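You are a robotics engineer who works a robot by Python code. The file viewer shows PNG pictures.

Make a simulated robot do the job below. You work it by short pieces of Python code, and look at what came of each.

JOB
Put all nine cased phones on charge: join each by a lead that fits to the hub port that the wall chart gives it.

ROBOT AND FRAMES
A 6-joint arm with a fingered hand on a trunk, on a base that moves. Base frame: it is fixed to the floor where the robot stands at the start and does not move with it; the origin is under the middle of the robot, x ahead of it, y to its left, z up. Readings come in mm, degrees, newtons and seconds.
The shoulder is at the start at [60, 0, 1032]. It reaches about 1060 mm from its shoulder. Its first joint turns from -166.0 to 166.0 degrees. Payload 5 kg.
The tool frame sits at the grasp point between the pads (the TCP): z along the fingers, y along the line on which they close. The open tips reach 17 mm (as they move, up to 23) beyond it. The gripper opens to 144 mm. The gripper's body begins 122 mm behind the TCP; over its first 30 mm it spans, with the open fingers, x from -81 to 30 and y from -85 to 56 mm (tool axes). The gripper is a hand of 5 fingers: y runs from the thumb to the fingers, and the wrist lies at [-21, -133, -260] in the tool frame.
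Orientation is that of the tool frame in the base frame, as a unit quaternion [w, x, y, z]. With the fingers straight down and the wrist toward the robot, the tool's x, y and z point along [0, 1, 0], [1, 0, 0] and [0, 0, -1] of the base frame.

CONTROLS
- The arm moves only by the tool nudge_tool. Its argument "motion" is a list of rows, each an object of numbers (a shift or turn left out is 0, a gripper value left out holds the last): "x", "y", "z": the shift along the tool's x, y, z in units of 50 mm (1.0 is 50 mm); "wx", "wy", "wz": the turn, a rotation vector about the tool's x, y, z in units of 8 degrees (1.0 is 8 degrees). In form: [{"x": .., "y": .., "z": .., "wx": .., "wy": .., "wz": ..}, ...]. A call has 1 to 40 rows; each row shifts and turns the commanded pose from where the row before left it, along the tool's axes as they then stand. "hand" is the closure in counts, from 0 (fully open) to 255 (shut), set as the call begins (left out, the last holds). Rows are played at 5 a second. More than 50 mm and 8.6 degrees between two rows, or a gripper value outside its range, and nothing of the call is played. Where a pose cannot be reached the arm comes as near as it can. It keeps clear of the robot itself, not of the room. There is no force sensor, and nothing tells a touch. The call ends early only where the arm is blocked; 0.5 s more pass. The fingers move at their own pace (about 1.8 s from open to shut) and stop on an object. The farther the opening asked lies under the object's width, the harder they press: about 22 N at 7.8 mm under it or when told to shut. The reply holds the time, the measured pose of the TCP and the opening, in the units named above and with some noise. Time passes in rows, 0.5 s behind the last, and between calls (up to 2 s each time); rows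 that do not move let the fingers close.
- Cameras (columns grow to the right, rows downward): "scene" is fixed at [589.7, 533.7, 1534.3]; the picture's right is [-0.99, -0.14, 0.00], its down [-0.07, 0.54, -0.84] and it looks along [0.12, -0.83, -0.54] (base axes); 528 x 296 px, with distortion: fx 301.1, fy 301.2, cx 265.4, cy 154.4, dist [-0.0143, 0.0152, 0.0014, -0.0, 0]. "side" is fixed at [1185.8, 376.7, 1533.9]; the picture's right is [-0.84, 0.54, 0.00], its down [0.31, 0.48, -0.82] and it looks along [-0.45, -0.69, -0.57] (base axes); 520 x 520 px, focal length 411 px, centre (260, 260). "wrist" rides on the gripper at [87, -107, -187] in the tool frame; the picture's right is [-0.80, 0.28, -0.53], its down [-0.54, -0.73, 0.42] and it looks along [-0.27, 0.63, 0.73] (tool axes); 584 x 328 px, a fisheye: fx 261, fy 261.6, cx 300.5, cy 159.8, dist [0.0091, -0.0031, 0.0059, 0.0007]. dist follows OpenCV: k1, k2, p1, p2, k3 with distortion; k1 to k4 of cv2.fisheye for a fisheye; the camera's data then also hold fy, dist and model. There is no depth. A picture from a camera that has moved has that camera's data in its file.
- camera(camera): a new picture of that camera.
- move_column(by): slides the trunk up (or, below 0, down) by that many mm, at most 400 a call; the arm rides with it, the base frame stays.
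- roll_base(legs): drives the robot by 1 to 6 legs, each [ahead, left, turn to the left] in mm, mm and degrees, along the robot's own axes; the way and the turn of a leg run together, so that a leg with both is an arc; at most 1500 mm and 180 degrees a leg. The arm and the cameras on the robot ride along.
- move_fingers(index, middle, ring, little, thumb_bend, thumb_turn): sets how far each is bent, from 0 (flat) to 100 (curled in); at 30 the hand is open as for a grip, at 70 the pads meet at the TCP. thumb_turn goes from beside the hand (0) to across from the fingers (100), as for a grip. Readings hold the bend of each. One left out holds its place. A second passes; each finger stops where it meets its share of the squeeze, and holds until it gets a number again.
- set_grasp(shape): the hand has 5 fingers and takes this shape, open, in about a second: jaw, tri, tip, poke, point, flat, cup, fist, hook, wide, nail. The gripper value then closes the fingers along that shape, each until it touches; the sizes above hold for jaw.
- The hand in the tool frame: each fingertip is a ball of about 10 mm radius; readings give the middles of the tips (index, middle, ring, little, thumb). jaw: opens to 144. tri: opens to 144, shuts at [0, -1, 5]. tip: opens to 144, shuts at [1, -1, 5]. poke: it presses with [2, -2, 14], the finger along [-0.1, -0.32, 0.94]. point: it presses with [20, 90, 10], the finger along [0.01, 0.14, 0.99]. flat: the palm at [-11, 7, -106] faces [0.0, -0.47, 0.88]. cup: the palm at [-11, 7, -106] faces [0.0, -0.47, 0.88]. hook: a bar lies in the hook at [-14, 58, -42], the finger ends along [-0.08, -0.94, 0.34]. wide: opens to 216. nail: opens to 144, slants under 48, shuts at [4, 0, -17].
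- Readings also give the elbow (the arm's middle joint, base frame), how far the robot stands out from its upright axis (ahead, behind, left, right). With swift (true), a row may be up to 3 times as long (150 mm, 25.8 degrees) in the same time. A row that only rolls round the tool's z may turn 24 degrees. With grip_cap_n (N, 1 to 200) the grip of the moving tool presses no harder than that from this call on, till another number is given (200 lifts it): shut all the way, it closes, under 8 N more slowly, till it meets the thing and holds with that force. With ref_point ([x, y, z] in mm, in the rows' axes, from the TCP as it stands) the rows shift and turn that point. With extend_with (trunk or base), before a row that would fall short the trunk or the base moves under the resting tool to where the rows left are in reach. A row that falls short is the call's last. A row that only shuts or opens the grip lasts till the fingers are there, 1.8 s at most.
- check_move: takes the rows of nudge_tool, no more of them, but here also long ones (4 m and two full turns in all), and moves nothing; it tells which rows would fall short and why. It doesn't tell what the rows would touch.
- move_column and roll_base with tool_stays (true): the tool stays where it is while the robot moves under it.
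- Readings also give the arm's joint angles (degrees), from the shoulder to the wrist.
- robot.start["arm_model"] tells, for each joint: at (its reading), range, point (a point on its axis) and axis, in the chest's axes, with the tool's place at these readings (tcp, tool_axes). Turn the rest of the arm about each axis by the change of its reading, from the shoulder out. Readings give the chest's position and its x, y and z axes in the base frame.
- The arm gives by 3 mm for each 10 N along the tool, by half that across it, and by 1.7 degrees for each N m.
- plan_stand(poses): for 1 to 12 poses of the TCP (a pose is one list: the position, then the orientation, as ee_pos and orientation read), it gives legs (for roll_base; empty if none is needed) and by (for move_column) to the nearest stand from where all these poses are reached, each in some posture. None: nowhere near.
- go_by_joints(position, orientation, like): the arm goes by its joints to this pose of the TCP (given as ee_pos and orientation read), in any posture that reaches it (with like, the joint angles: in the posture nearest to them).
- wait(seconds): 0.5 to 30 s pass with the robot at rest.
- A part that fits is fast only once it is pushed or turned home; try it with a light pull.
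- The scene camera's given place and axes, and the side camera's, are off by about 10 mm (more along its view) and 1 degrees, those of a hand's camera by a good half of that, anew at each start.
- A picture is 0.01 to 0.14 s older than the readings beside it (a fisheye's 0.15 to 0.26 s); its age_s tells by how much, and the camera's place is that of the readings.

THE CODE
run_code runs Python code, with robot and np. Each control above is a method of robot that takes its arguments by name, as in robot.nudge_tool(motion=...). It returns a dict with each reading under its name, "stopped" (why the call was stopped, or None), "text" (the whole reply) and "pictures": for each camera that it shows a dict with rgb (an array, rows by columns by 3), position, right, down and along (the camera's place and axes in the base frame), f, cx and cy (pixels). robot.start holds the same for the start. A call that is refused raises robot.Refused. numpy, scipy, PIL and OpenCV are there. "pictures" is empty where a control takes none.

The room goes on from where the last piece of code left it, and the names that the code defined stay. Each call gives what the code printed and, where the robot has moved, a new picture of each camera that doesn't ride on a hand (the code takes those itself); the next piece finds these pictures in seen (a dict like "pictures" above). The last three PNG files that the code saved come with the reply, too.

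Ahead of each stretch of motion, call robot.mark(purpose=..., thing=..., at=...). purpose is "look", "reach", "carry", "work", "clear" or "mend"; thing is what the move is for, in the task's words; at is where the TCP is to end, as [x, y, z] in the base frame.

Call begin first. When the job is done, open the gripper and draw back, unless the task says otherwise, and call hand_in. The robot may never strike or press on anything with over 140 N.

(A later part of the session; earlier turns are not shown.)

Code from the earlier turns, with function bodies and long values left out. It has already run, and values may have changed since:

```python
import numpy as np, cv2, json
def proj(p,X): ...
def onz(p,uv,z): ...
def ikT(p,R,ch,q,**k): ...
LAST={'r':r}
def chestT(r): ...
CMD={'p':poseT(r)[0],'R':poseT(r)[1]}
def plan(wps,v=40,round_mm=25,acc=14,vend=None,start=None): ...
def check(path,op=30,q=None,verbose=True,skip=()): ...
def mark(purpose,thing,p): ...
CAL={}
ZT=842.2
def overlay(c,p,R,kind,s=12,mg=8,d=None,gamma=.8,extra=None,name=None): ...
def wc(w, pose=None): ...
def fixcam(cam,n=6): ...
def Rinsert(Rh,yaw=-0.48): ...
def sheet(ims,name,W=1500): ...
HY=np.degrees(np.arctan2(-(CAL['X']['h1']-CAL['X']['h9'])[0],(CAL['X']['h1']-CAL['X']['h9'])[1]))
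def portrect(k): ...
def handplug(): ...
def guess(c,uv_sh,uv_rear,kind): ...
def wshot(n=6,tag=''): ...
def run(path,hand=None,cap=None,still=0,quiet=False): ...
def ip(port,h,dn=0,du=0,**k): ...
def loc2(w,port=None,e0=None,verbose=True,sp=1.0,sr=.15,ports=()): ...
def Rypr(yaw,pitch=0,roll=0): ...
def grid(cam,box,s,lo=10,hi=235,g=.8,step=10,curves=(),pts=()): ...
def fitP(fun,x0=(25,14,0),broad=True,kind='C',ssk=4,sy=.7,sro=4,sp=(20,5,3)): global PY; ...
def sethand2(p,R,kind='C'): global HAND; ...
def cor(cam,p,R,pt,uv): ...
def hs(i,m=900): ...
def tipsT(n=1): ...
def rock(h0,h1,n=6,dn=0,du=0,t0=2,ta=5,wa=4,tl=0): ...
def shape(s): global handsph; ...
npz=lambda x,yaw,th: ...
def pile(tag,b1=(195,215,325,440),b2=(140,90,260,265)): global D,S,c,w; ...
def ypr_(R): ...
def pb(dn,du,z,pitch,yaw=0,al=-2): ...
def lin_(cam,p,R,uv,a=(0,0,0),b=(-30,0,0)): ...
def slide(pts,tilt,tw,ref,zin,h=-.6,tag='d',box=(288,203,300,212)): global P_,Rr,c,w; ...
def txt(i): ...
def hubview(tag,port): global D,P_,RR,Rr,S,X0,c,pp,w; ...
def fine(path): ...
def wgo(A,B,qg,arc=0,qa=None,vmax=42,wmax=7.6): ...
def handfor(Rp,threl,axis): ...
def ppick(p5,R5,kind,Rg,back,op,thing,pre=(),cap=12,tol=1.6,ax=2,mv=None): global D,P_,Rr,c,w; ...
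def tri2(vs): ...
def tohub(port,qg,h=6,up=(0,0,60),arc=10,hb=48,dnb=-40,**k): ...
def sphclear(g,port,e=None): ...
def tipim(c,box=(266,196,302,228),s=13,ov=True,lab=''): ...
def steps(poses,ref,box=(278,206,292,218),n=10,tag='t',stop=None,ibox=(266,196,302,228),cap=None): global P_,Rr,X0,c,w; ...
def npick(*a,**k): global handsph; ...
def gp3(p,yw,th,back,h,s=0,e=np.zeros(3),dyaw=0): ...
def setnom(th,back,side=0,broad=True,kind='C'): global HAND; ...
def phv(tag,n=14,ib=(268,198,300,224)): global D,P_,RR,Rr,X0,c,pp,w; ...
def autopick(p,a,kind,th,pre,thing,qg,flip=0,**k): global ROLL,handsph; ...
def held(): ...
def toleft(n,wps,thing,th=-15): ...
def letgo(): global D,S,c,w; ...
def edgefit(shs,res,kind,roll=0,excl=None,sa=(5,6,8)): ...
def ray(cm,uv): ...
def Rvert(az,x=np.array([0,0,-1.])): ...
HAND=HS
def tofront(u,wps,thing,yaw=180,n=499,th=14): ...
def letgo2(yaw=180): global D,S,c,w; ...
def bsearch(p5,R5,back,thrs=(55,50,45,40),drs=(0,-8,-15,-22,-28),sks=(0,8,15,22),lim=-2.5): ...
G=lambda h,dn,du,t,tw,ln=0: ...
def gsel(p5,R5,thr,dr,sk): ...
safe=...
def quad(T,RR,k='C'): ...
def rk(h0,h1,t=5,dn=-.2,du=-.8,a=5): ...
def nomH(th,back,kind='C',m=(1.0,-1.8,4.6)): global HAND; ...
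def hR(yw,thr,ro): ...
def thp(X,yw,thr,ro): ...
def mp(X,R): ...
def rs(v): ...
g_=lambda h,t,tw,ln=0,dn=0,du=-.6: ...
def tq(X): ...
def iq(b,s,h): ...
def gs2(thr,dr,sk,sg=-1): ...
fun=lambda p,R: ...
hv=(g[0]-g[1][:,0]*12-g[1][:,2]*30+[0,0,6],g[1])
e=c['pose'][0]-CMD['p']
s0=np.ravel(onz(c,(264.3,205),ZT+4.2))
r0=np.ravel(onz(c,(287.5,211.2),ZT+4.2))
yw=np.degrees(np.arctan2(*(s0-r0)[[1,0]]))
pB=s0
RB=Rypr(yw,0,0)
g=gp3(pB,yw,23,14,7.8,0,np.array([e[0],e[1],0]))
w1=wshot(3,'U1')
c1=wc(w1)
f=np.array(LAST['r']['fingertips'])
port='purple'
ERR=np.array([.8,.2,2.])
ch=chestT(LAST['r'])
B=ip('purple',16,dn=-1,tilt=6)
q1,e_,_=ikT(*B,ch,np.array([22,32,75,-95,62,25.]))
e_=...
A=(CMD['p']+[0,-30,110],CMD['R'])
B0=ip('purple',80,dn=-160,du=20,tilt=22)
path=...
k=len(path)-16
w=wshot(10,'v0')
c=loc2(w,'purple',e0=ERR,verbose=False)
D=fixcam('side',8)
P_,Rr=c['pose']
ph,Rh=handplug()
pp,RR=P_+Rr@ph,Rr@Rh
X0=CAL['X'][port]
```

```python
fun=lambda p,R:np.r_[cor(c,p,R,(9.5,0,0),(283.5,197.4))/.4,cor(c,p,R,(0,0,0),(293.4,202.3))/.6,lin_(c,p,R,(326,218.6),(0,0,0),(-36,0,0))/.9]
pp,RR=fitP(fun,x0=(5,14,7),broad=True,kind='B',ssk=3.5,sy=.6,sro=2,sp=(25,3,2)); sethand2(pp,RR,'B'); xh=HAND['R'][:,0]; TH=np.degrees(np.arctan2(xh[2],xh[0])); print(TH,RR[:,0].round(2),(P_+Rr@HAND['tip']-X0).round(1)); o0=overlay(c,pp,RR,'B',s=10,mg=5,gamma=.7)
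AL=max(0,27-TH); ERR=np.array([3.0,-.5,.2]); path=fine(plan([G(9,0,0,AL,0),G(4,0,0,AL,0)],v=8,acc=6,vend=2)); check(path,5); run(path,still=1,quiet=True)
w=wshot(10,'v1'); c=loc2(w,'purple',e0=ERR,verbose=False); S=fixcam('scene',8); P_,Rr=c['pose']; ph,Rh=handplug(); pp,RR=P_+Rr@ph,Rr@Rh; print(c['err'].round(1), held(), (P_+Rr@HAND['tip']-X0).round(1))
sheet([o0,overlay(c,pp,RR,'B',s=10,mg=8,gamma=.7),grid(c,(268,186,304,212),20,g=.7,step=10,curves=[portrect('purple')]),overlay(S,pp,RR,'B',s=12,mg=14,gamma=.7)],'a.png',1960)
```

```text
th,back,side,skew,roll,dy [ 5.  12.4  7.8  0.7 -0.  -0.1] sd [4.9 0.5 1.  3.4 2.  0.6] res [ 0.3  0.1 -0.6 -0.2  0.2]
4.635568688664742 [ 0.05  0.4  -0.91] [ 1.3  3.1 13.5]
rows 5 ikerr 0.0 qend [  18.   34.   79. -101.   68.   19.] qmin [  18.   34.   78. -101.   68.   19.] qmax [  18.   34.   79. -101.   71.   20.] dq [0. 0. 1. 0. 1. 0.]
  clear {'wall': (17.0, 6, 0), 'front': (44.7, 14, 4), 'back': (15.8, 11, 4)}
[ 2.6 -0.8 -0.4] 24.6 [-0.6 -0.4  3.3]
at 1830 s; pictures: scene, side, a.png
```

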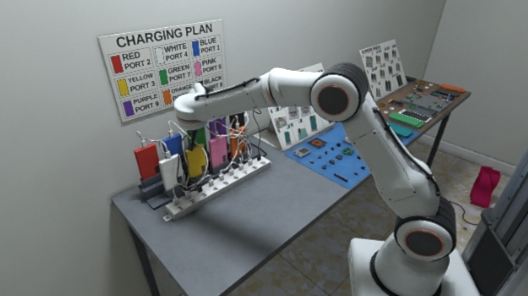

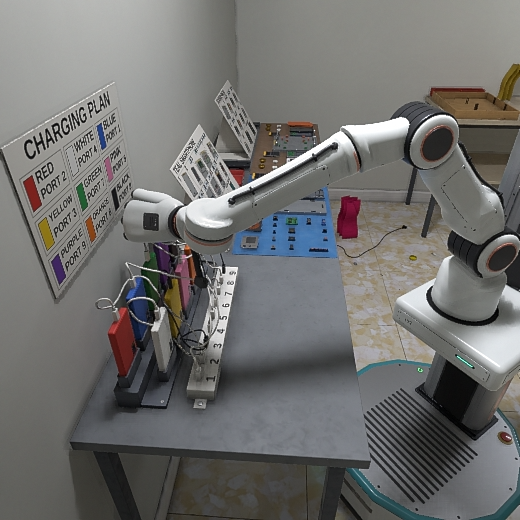

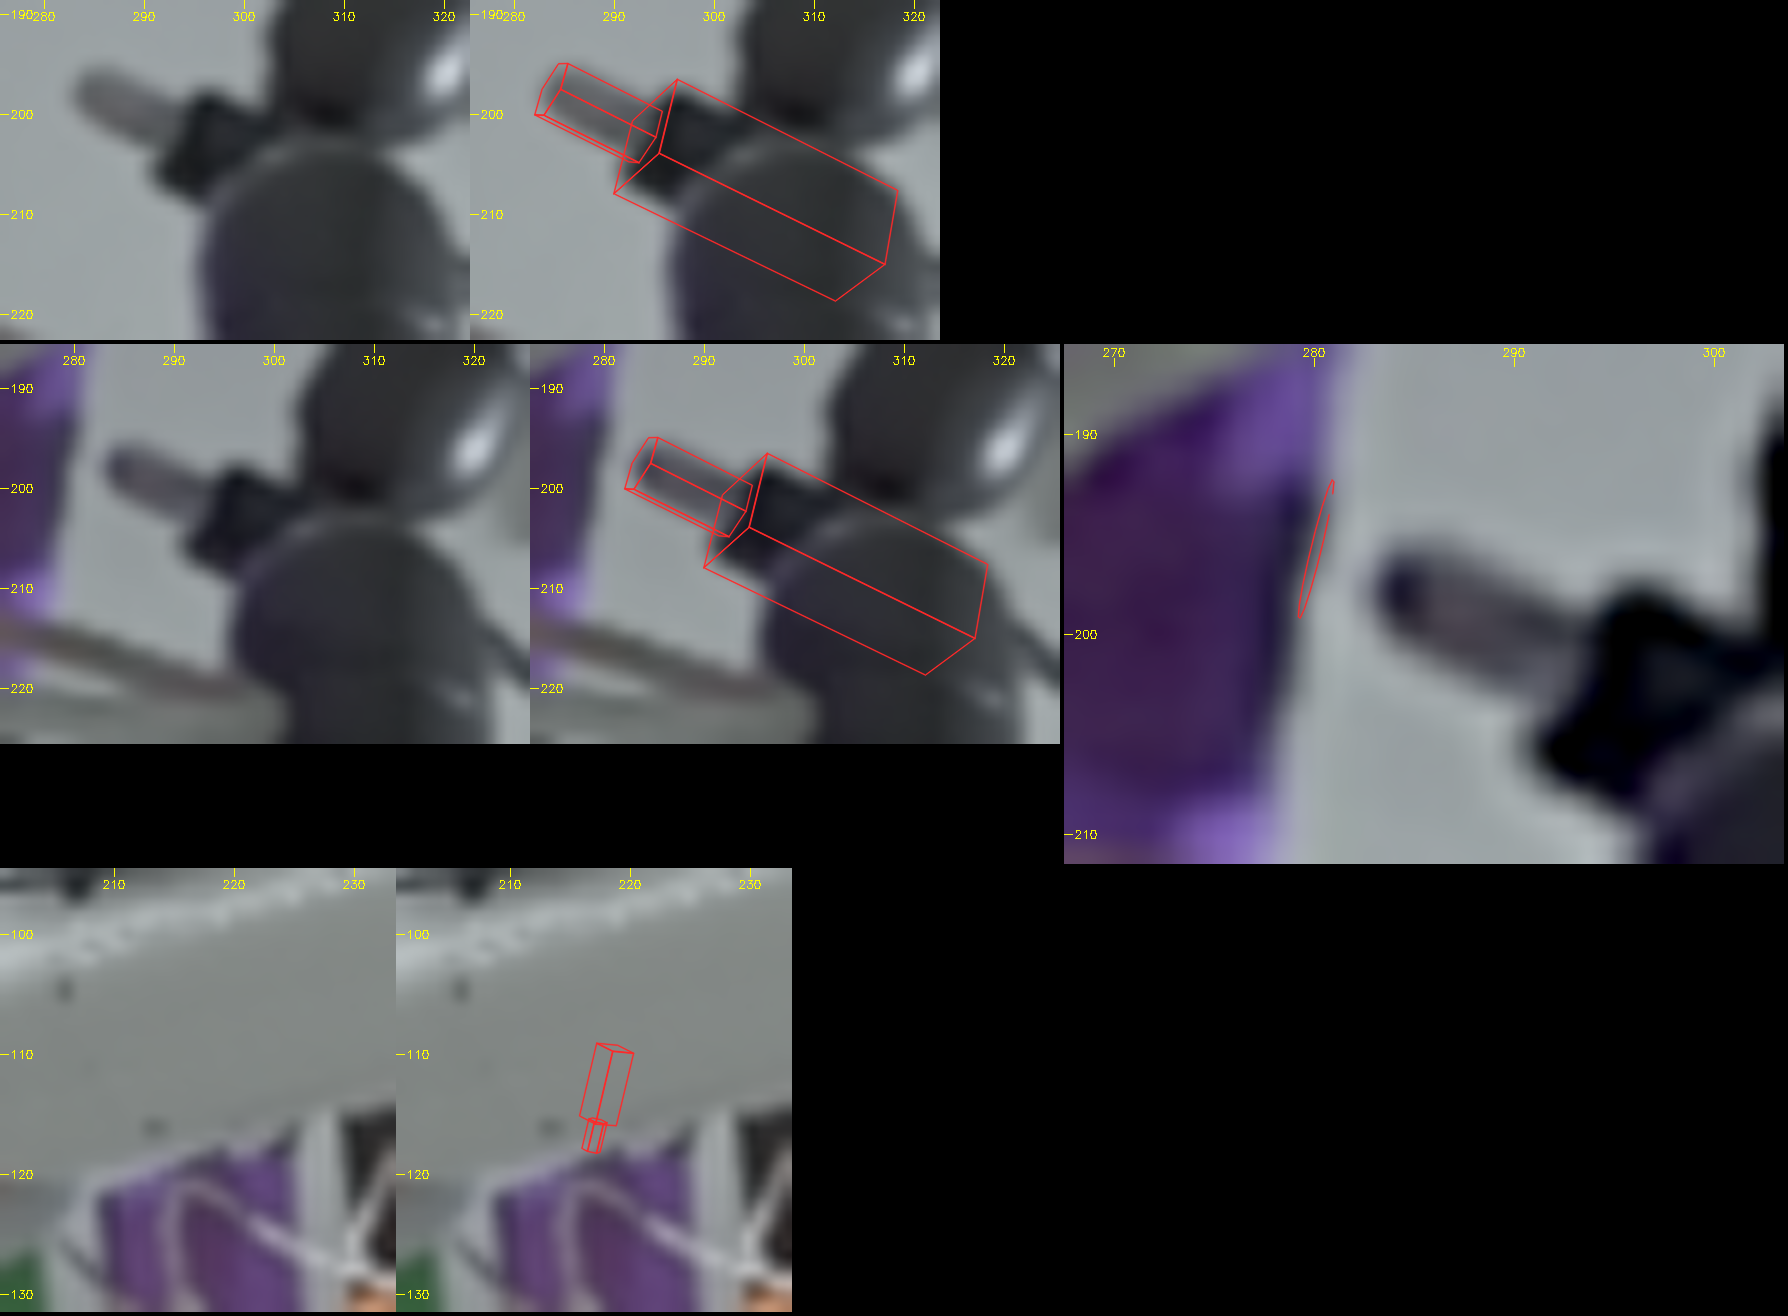

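```python
import inspect,time
ERR=np.array([2.6,-.8,-.4])
robot.mark(purpose='work',thing='round plug into the purple phone',at=[float(v) for v in G(-1.5,0,0,AL,0)[0]])
out=steps([G(1.2,0.3,0.2,AL,0),G(-1.5,0.3,0.2,AL,0)],'v1',box=(282,192,298,208),n=6,tag='v2',ibox=(266,180,312,220))
print(held())
```

```text
0 tip [-0.   0.8  2.2] derr [-0.2  0.7  1. ] px [0.2 0. ] read-ERR [-0.1  1.5 -1.5] w 1.8 [5.0, 10.5, -14.8] [3.8, -14.1, -18.0]
1 tip [0.1 1.  0.8] derr [-0.1  0.9  2.4] px [0.7 0.2] read-ERR [ 0.6  0.3 -1.4] w 1.8 [4.7, 10.7, -14.3] [3.8, -14.1, -18.0]
24.799999999999997
at 1831 s; pictures: scene, side, a.png
```

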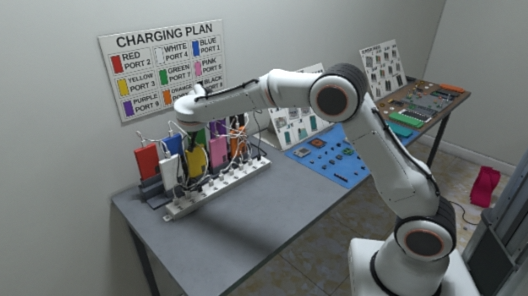

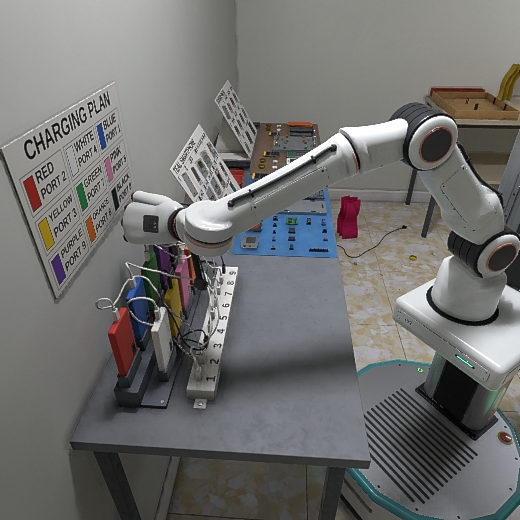

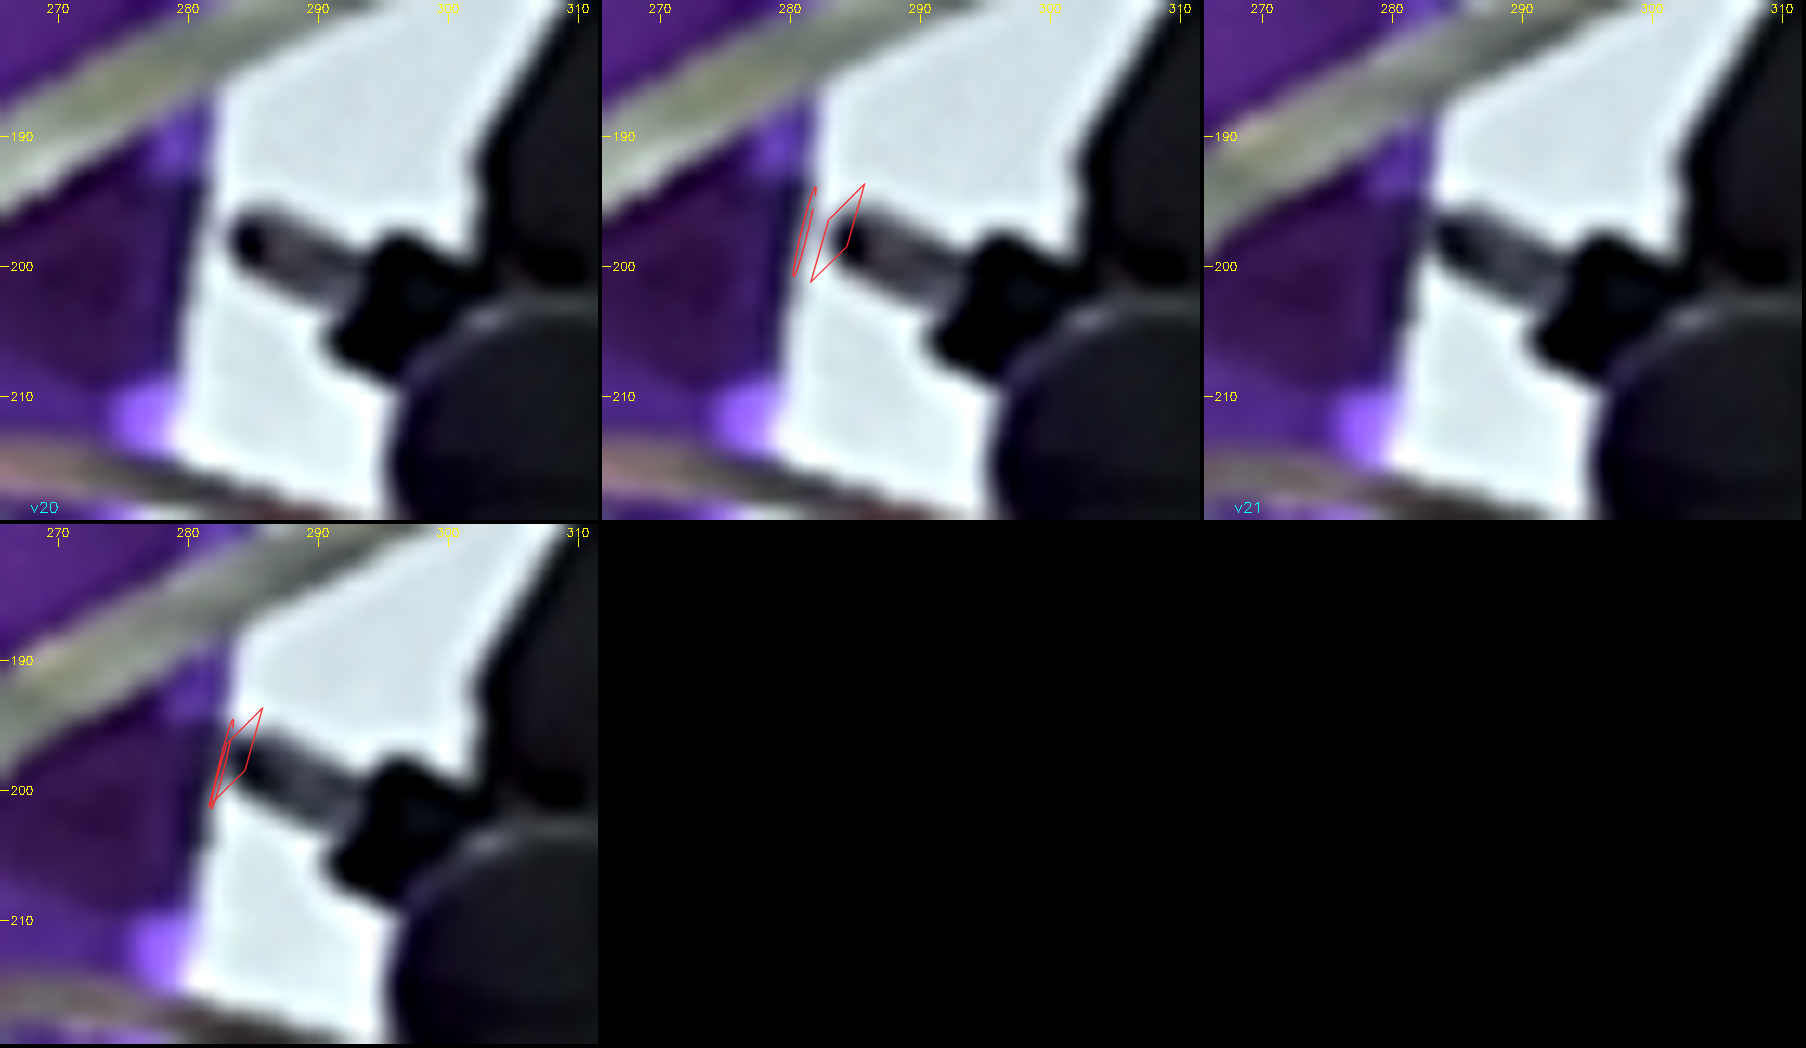

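```python
H0=dict(HAND)
pm=np.array([4.3,-1.8,-16.3])
def Hrot(dth):
    # plug pivots about the pinch axis by dth (deg), hand keeps its orientation
    global HAND
    a=np.radians(dth); Ry=np.array([[np.cos(a),0,-np.sin(a)],[0,1,0],[np.sin(a),0,np.cos(a)]])
    piv=pm+np.array([0,0,2.0])
    HAND=dict(kind='B',R=Ry@H0['R'],tip=piv+Ry@(H0['tip']-piv))
out=steps([G(-3.2,0.3,-0.3,AL,0),G(-4.5,0.3,-0.3,AL-3,0)],'v1',box=(282,192,298,208),n=6,tag='v3',ibox=(266,180,312,220))
print(held())
```

```text
0 tip [ 0.7  0.1 -3.4] derr [ 0.5  0.5 -0.2] px [3.4 2.5] read-ERR [ 1.1  1.9 -0.9] w 2.2 [5.0, 9.9, -15.4] [2.8, -14.4, -17.6]
1 tip [ 0.3  0.3 -5.2] derr [ 0.2  0.7 -0.7] px [4.5 3.1] read-ERR [-0.3  1.1 -2.1] w 1.2 [5.0, 9.9, -15.4] [3.4, -13.6, -17.2]
23.5
at 1833 s; pictures: scene, side, a.png
```

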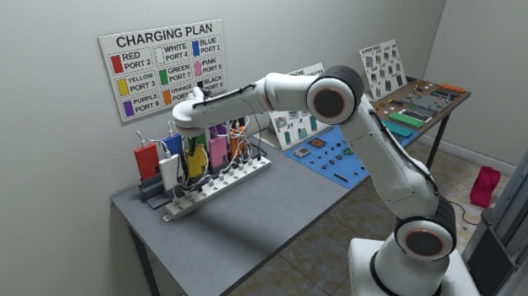

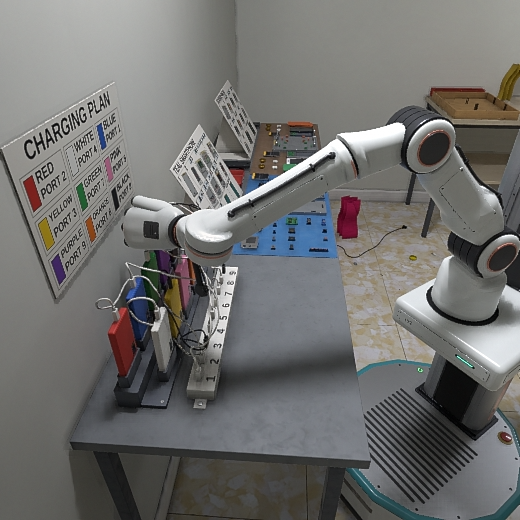

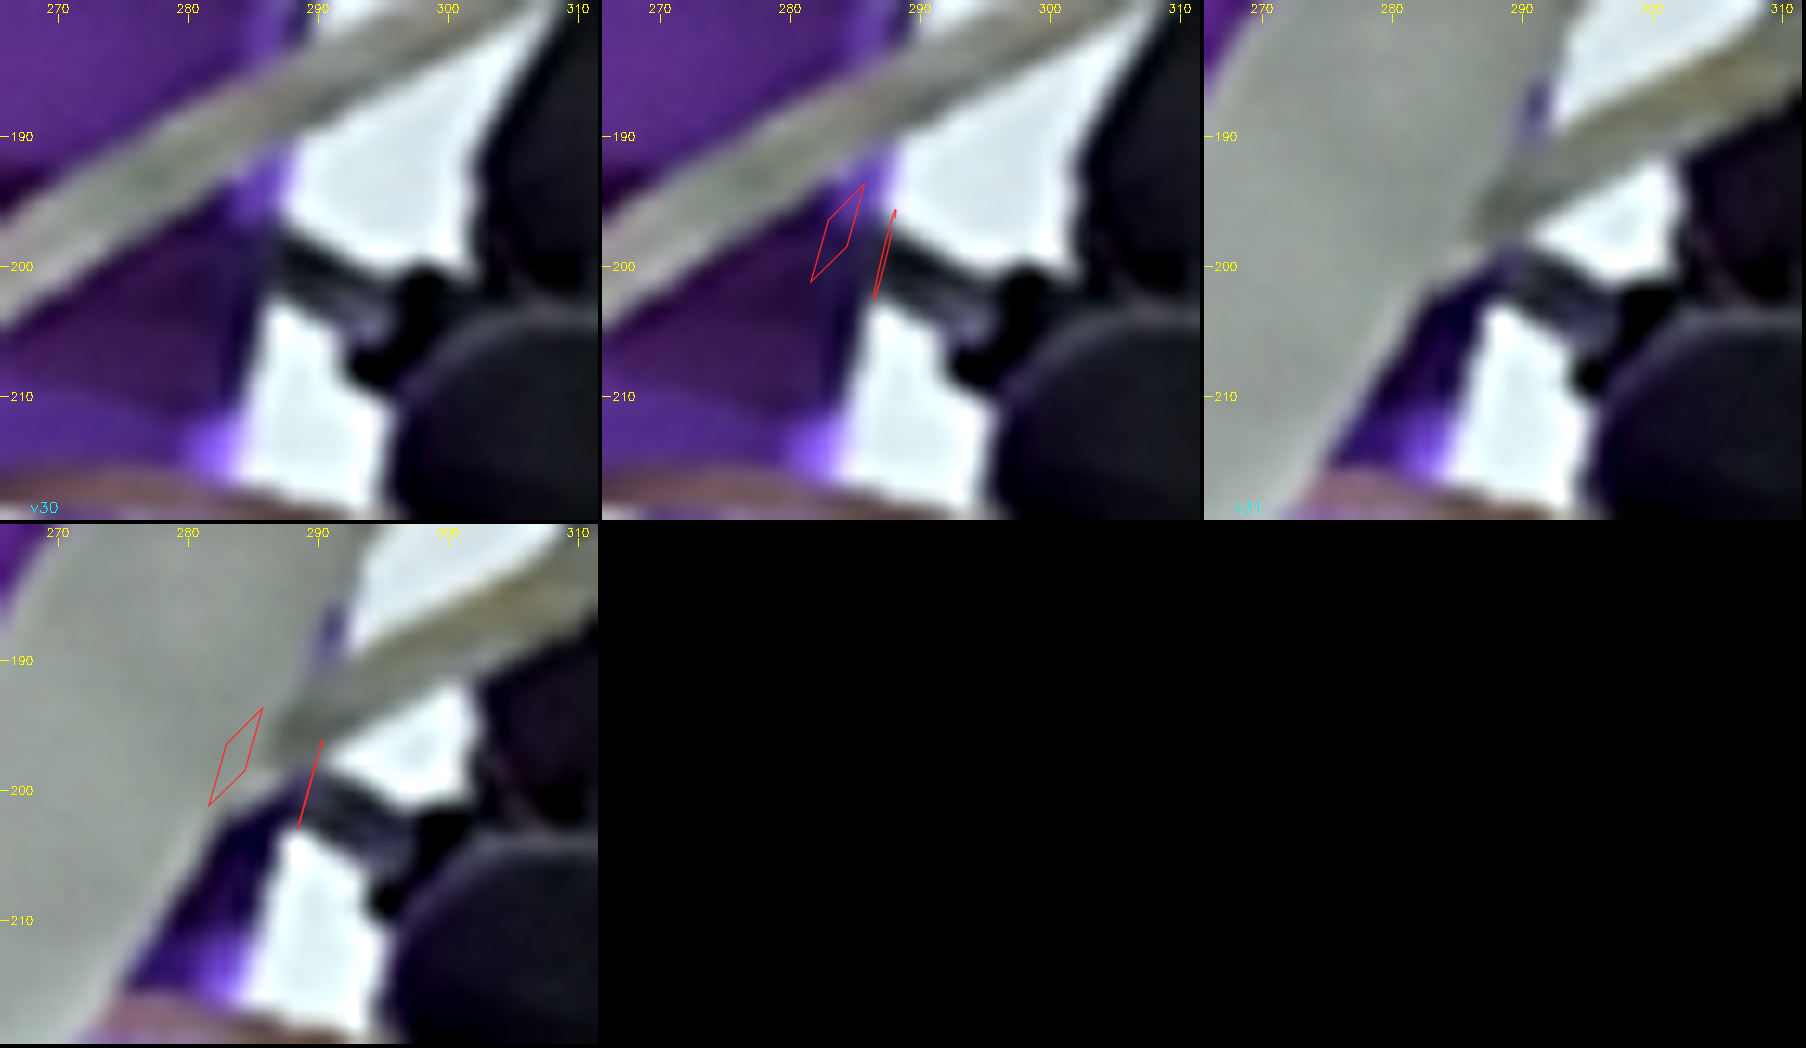

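```python
HAND['tip']=Rr.T@(X0+np.array([0.2,0.2,-1.8])-P_); H0=dict(HAND); print(H0['tip'])
def Hrot(dth):
    global HAND
    a=np.radians(dth); Ry=np.array([[np.cos(a),0,-np.sin(a)],[0,1,0],[np.sin(a),0,np.cos(a)]])
    piv=H0['tip']-H0['R'][:,0]*18.5
    HAND=dict(kind='B',R=Ry@H0['R'],tip=piv+Ry@(H0['tip']-piv))
ERR=np.array([2.8,-.4,-.8])
PS=[]
for d,h in ((4,-2.0),(8,-2.2),(12,-2.5),(16,-2.9),(20,-3.4)):
    Hrot(d); PS.append(G(h,0,0,AL-2-d,0))
print([ (p[0]-CMD['p']).round(1) for p in PS])
out=steps([PS[:3],PS[3:]],'v1',box=(282,192,298,208),n=5,tag='v4',ibox=(266,180,312,220))
print(held())
```

```text
[22.37 -3.77 -8.23]
[array([-0.3,  1. , -0.4]), array([-0.3,  2.2, -0.3]), array([-0.2,  3.5, -0.4]), array([-0.2,  4.8, -0.7]), array([-0.2,  6.1, -1.2])]
0 tip [ 0.2 -2.8 -2.9] derr [ 0.1 -0.  -0.1] px [ 1.6 -4.7] read-ERR [-0.1  0.8 -1.1] w 1.9 [4.6, 9.4, -16.2] [3.4, -13.6, -17.2]
1 tip [ 0.2 -0.6 -2.8] derr [ 0.3 -0.5  0.6] px [ 1.  -4.4] read-ERR [-0.2  1.1 -1.7] w 2.0 [4.6, 9.4, -16.2] [3.4, -13.6, -17.2]
23.0
at 1835 s; pictures: scene, side, a.png
```

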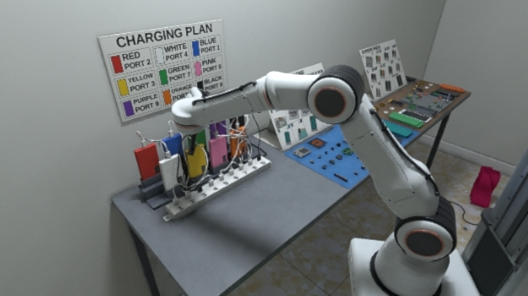

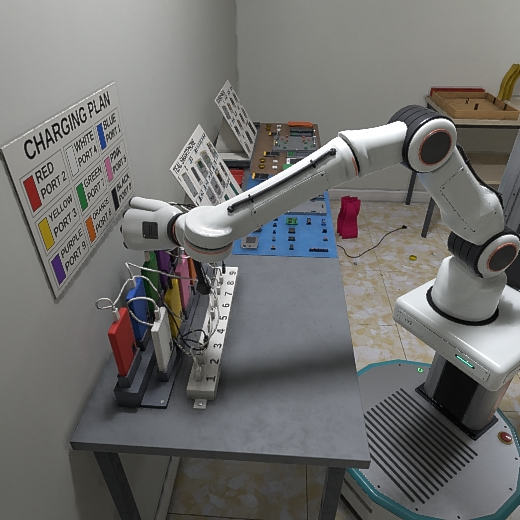

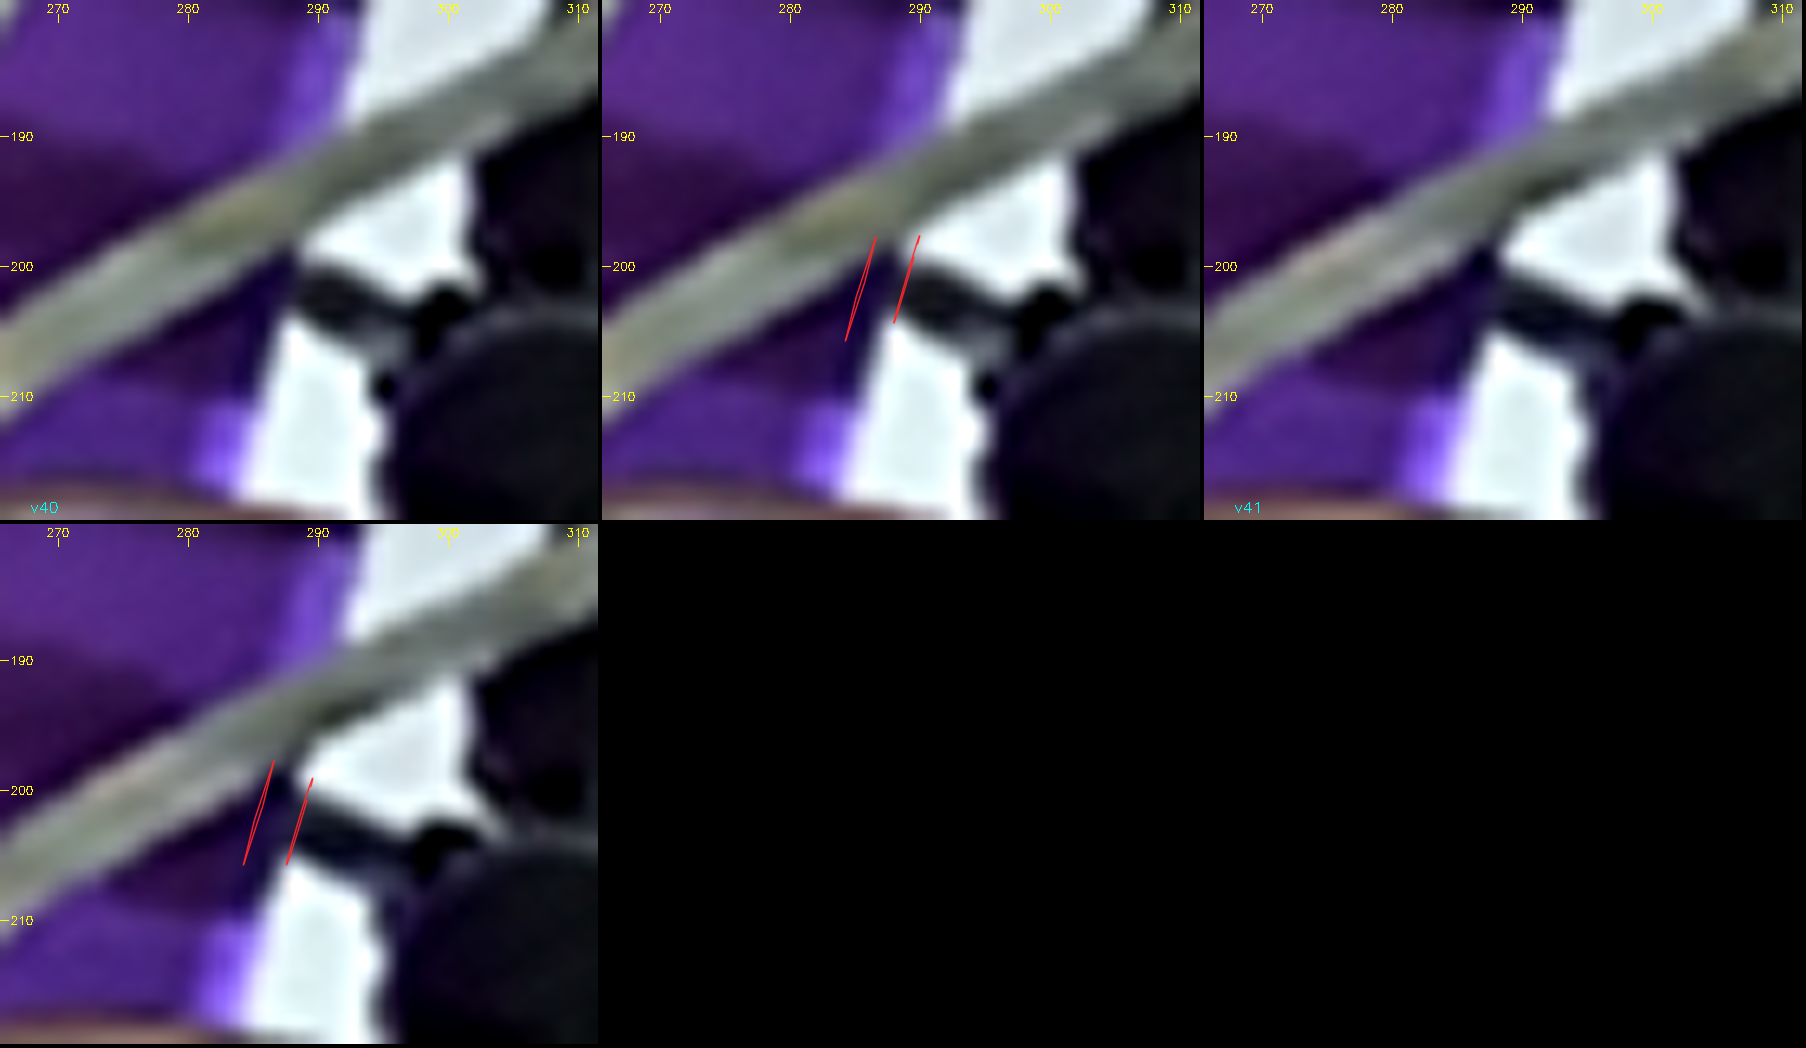

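```python
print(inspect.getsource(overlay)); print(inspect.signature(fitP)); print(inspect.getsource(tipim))
Rv=Rinsert(np.eye(3),HY)
im1=tipim(c,(270,170,340,235),ov=False)
try:
    o=overlay(c,X0+np.array([0,0,8.0]),Rv,'B'); print(type(o))
except Exception as e: print('ov',e)
pr=globals().get('proj')
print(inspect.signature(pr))
for h in (0,4,8,12,20,30):
    print(h,[np.round(pr(c,X0+np.array(d,float)+[0,0,h]),1) for d in ([0,0,0],[3,0,0],[0,3,0])])
f=np.array(LAST['r']['fingertips']); print((P_+Rr@f[0]-X0).round(1),(P_+Rr@f[4]-X0).round(1))
sheet([im1],'a.png',900)
```

```text
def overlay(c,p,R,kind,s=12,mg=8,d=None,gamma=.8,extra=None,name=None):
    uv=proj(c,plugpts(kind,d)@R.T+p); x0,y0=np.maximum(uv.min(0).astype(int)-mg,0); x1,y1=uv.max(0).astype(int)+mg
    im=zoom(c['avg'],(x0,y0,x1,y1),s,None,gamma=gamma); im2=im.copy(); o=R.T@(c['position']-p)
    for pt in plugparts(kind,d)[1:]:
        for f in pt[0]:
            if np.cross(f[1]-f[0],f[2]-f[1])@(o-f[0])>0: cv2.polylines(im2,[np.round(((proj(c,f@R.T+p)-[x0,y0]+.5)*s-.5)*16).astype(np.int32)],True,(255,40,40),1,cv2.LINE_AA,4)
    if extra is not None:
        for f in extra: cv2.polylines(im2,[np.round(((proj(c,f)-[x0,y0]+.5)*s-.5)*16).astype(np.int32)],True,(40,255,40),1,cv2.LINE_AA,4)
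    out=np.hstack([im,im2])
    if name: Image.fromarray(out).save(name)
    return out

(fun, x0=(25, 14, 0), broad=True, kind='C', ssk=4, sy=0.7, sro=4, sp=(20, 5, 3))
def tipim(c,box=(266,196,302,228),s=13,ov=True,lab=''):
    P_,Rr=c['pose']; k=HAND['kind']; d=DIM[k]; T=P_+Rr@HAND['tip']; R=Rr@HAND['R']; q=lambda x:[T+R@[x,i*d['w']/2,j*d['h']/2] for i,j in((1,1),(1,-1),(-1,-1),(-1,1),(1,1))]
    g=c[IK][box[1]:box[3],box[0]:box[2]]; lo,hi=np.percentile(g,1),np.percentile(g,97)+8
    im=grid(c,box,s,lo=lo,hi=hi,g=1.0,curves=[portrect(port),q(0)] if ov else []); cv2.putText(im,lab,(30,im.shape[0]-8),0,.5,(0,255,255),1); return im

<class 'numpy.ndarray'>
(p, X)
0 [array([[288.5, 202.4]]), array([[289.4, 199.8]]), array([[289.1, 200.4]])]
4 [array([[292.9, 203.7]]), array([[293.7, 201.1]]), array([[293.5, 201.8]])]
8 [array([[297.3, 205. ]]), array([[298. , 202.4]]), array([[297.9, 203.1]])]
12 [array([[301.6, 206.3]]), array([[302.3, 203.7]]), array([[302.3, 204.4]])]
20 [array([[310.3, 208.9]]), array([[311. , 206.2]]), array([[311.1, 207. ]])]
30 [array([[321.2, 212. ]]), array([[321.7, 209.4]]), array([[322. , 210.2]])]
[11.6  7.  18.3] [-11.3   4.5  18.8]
at 1835 s; pictures: a.png
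```

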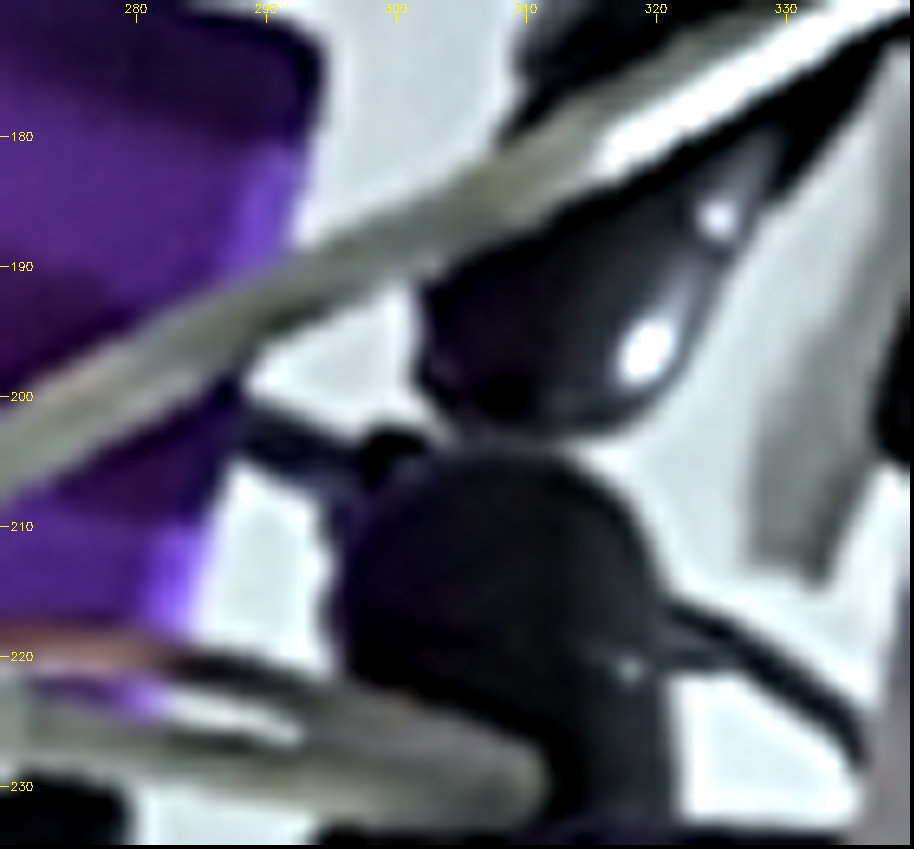

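```python
PS=[G(-2.9,0,1.3,-.5,0),G(-2.6,0,2.9,-1.5,0),G(-2.6,0,4.5,-2.6,0)]
dd=[(p[0]-CMD['p']).round(1) for p in PS]; print(dd); assert dd[-1][1]>3
out=steps([PS],'v1',box=(282,192,298,208),n=5,tag='v5',ibox=(276,180,336,230))
for h in (0,8,30): print(h,np.round(proj(c,X0+[0,0,h]),1))
f=np.array(LAST['r']['fingertips']); print((P_+Rr@f[0]-X0).round(1),(P_+Rr@f[4]-X0).round(1))
print(held())
```

```text
[array([0. , 1.6, 0.7]), array([0. , 3.5, 1.1]), array([0. , 5.5, 1.3])]
0 tip [-0.8  4.2 -2.6] derr [-0.5 -0.2  0. ] px [-4.3  0.3] read-ERR [ 0.1  0.8 -1.5] w 2.0 [4.6, 9.4, -16.2] [3.4, -13.6, -17.2]
0 [[287.5 204.7]]
8 [[295.9 207.5]]
30 [[319.  215.1]]
[10.8 12.9 18.1] [-12.2  10.5  18.8]
23.0
at 1836 s; pictures: scene, side, a.png
```

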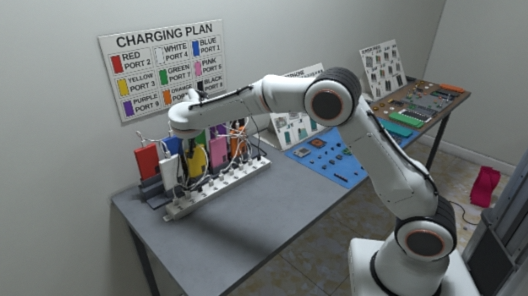

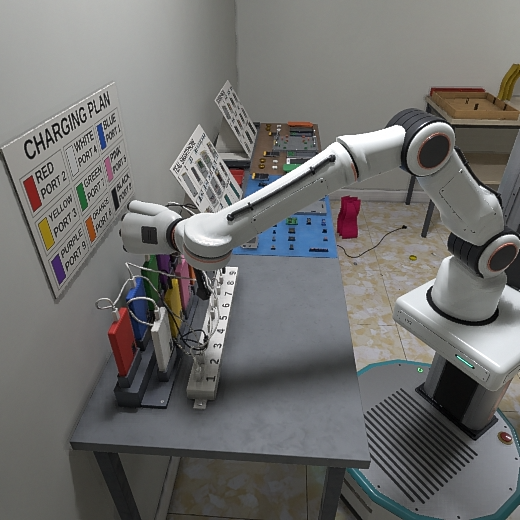

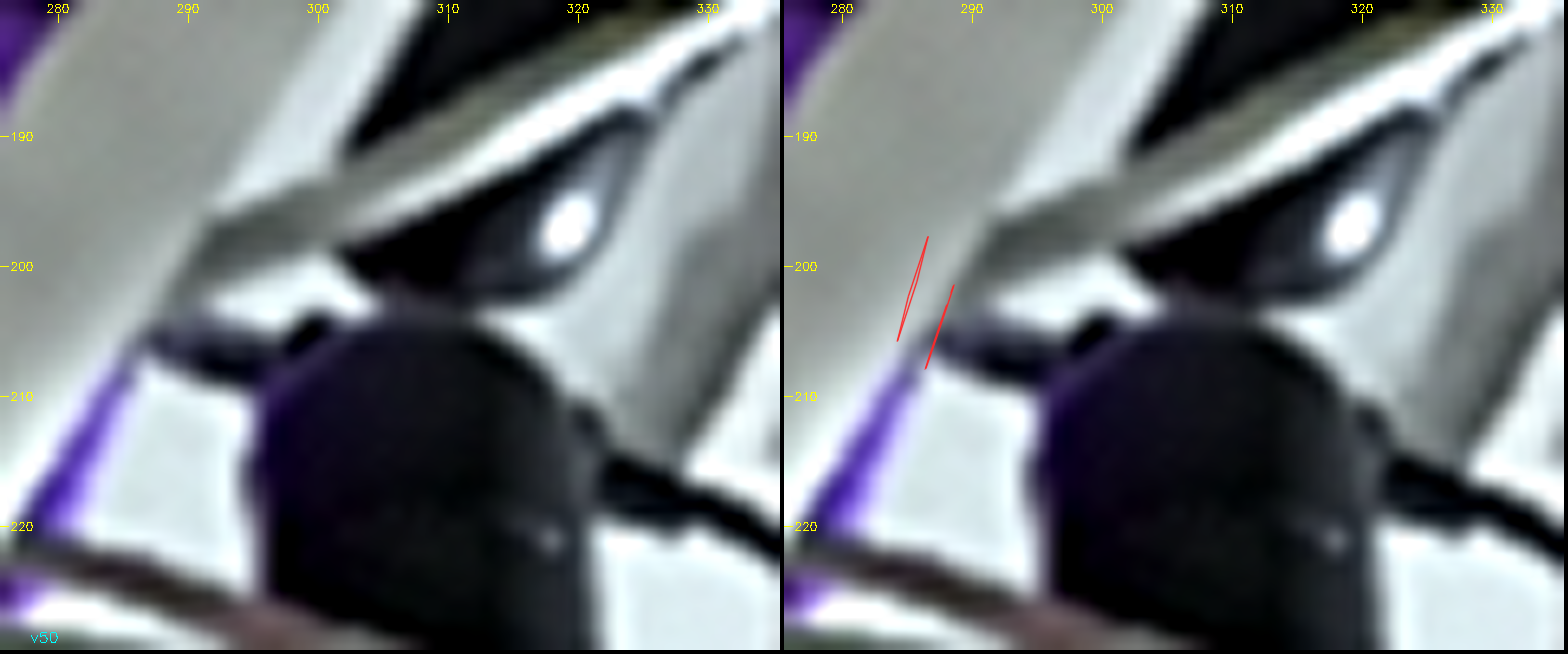

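```python
HAND['tip']=Rr.T@(X0+np.array([0,0,-1.3])-P_); ERR=c['err'].copy(); print(ERR,(G(-1.3,0,0,-2.6,0)[0]-CMD['p']).round(1))
out=steps([[G(-2.3,0,0,-2,1.5),G(-3.3,0,0,-1,0),G(-4.2,0,0,-1,-1.5)]],'v50',box=(288,202,302,211),n=5,tag='v6',ibox=(276,180,336,230))
for h in (0,8,30): print(h,np.round(proj(c,X0+[0,0,h]),1))
print(held())
```

```text
[ 2.25 -0.56 -0.8 ] [-0.2 -0.1  0. ]
0 tip [ 0.4  0.2 -4.1] derr [0.6 0.4 0.1] px [2.1 0.9] read-ERR [ 1.2  1.2 -1.3] w 1.4 [5.6, 9.9, -14.7] [3.1, -14.4, -17.8]
0 [[290.3 206.1]]
8 [[298.8 208.8]]
30 [[322.1 216.1]]
24.3
at 1837 s; pictures: scene, side, a.png
```

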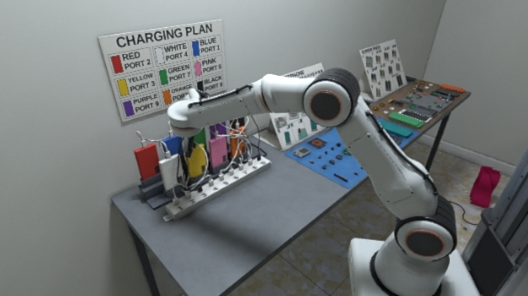

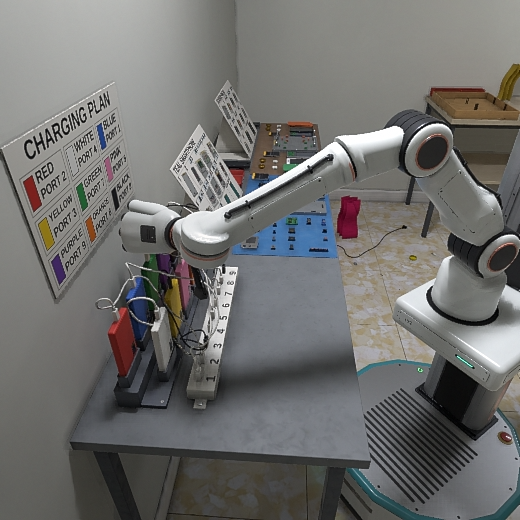

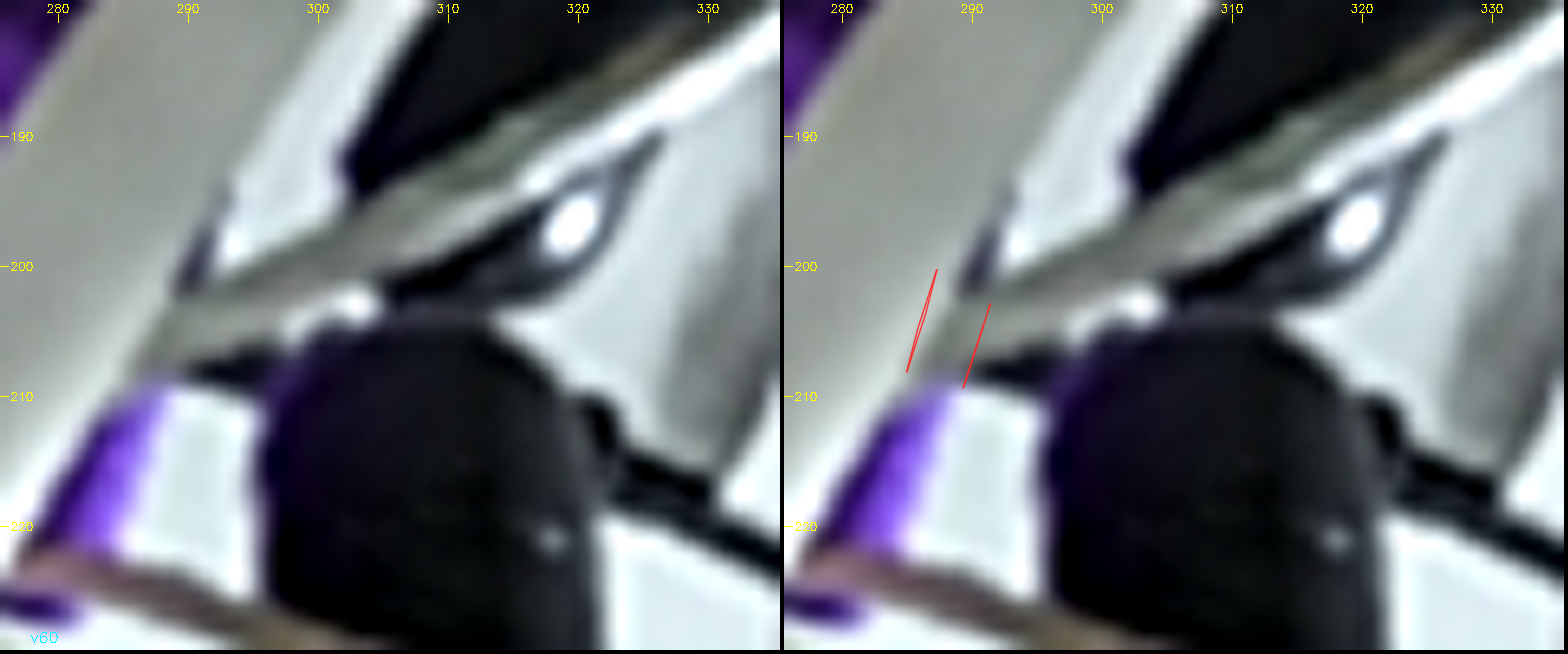

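```python
out=steps([[G(-4.6,-.3,-.5,1,2.5),G(-5.1,-.3,-.8,3,0),G(-5.6,-.3,-.5,1,-2.5),G(-6.0,-.3,-.3,-1,0,2),G(-6.4,-.3,-.5,1,0,-2),G(-6.8,-.3,-.6,2,0)]],'v60',box=(316,208,330,222),n=5,tag='v7',ibox=(276,180,336,230))
for h in (0,8,30): print(h,np.round(proj(c,X0+[0,0,h]),1))
f=np.array(LAST['r']['fingertips']); print((P_+Rr@f[0]-X0).round(1),(P_+Rr@f[4]-X0).round(1))
print(held())
```

```text
0 tip [ 0.   0.2 -6.4] derr [0.4 0.9 0.4] px [1.8 2.5] read-ERR [ 0.8  1.1 -0.8] w 1.1 [5.6, 9.9, -14.7] [3.0, -13.7, -17.1]
0 [[292.9 206.2]]
8 [[301.5 208.7]]
30 [[325.1 215.1]]
[11.4 10.7 12.4] [-12.3   8.7  14.8]
23.6
at 1839 s; pictures: scene, side, a.png
```

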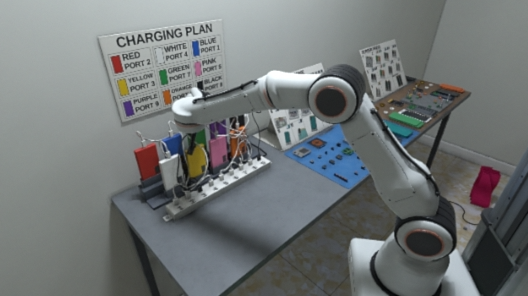

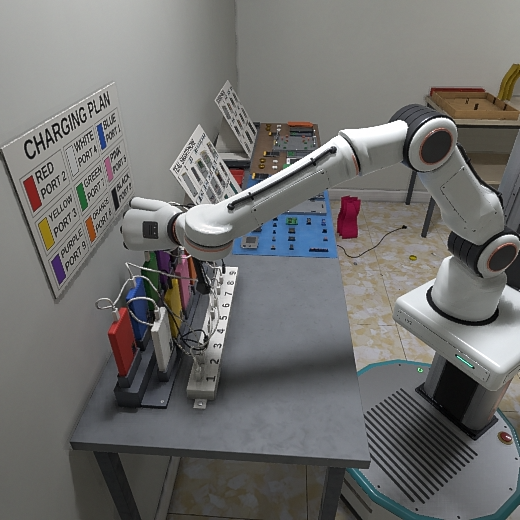

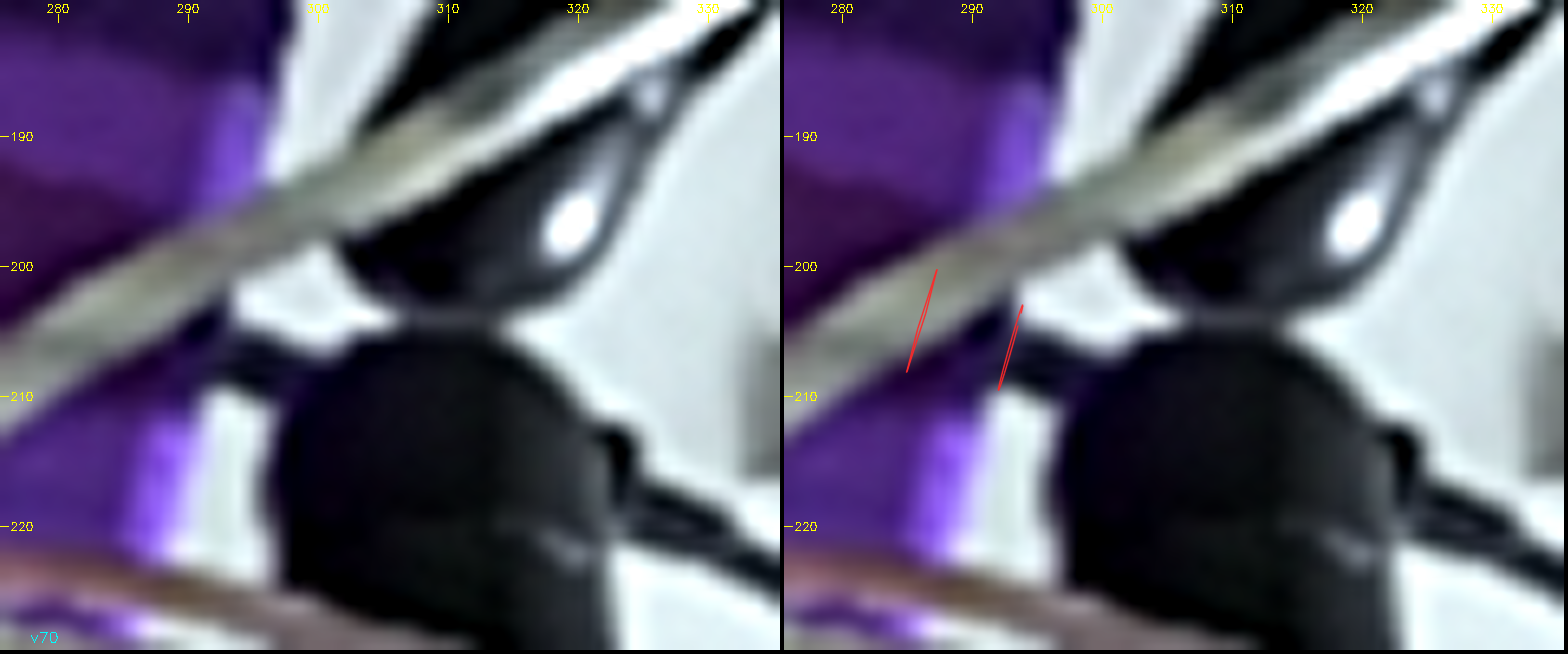

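```python
out=steps([[G(-6.6,-.2,0.8,1,0),G(-6.8,-.2,1.6,0,2.5),G(-7.4,-.2,1.6,0,-2.5),G(-8.0,-.2,1.2,0,2,1),G(-8.6,-.2,1.4,0,-2,-1),G(-9.0,-.2,1.2,0,0)]],'v70',box=(316,208,330,222),n=5,tag='v8',ibox=(276,180,336,230))
for h in (0,8,30): print(h,np.round(proj(c,X0+[0,0,h]),1))
f=np.array(LAST['r']['fingertips']); print((P_+Rr@f[0]-X0).round(1),(P_+Rr@f[4]-X0).round(1))
print(held())
```

```text
0 tip [-0.7  1.3 -9.1] derr [-0.4  0.2 -0.1] px [-4.6 -9.5] read-ERR [-0.6  1.3 -1.7] w 0.0 [5.3, 6.3, -15.7] [3.0, -10.0, -18.8]
0 [[295.7 207.3]]
8 [[304.2 209.9]]
30 [[327.4 216.8]]
[ 7.  12.7  9.9] [-9.5 12.6 12.6]
16.3
at 1840 s; pictures: scene, side, a.png
```

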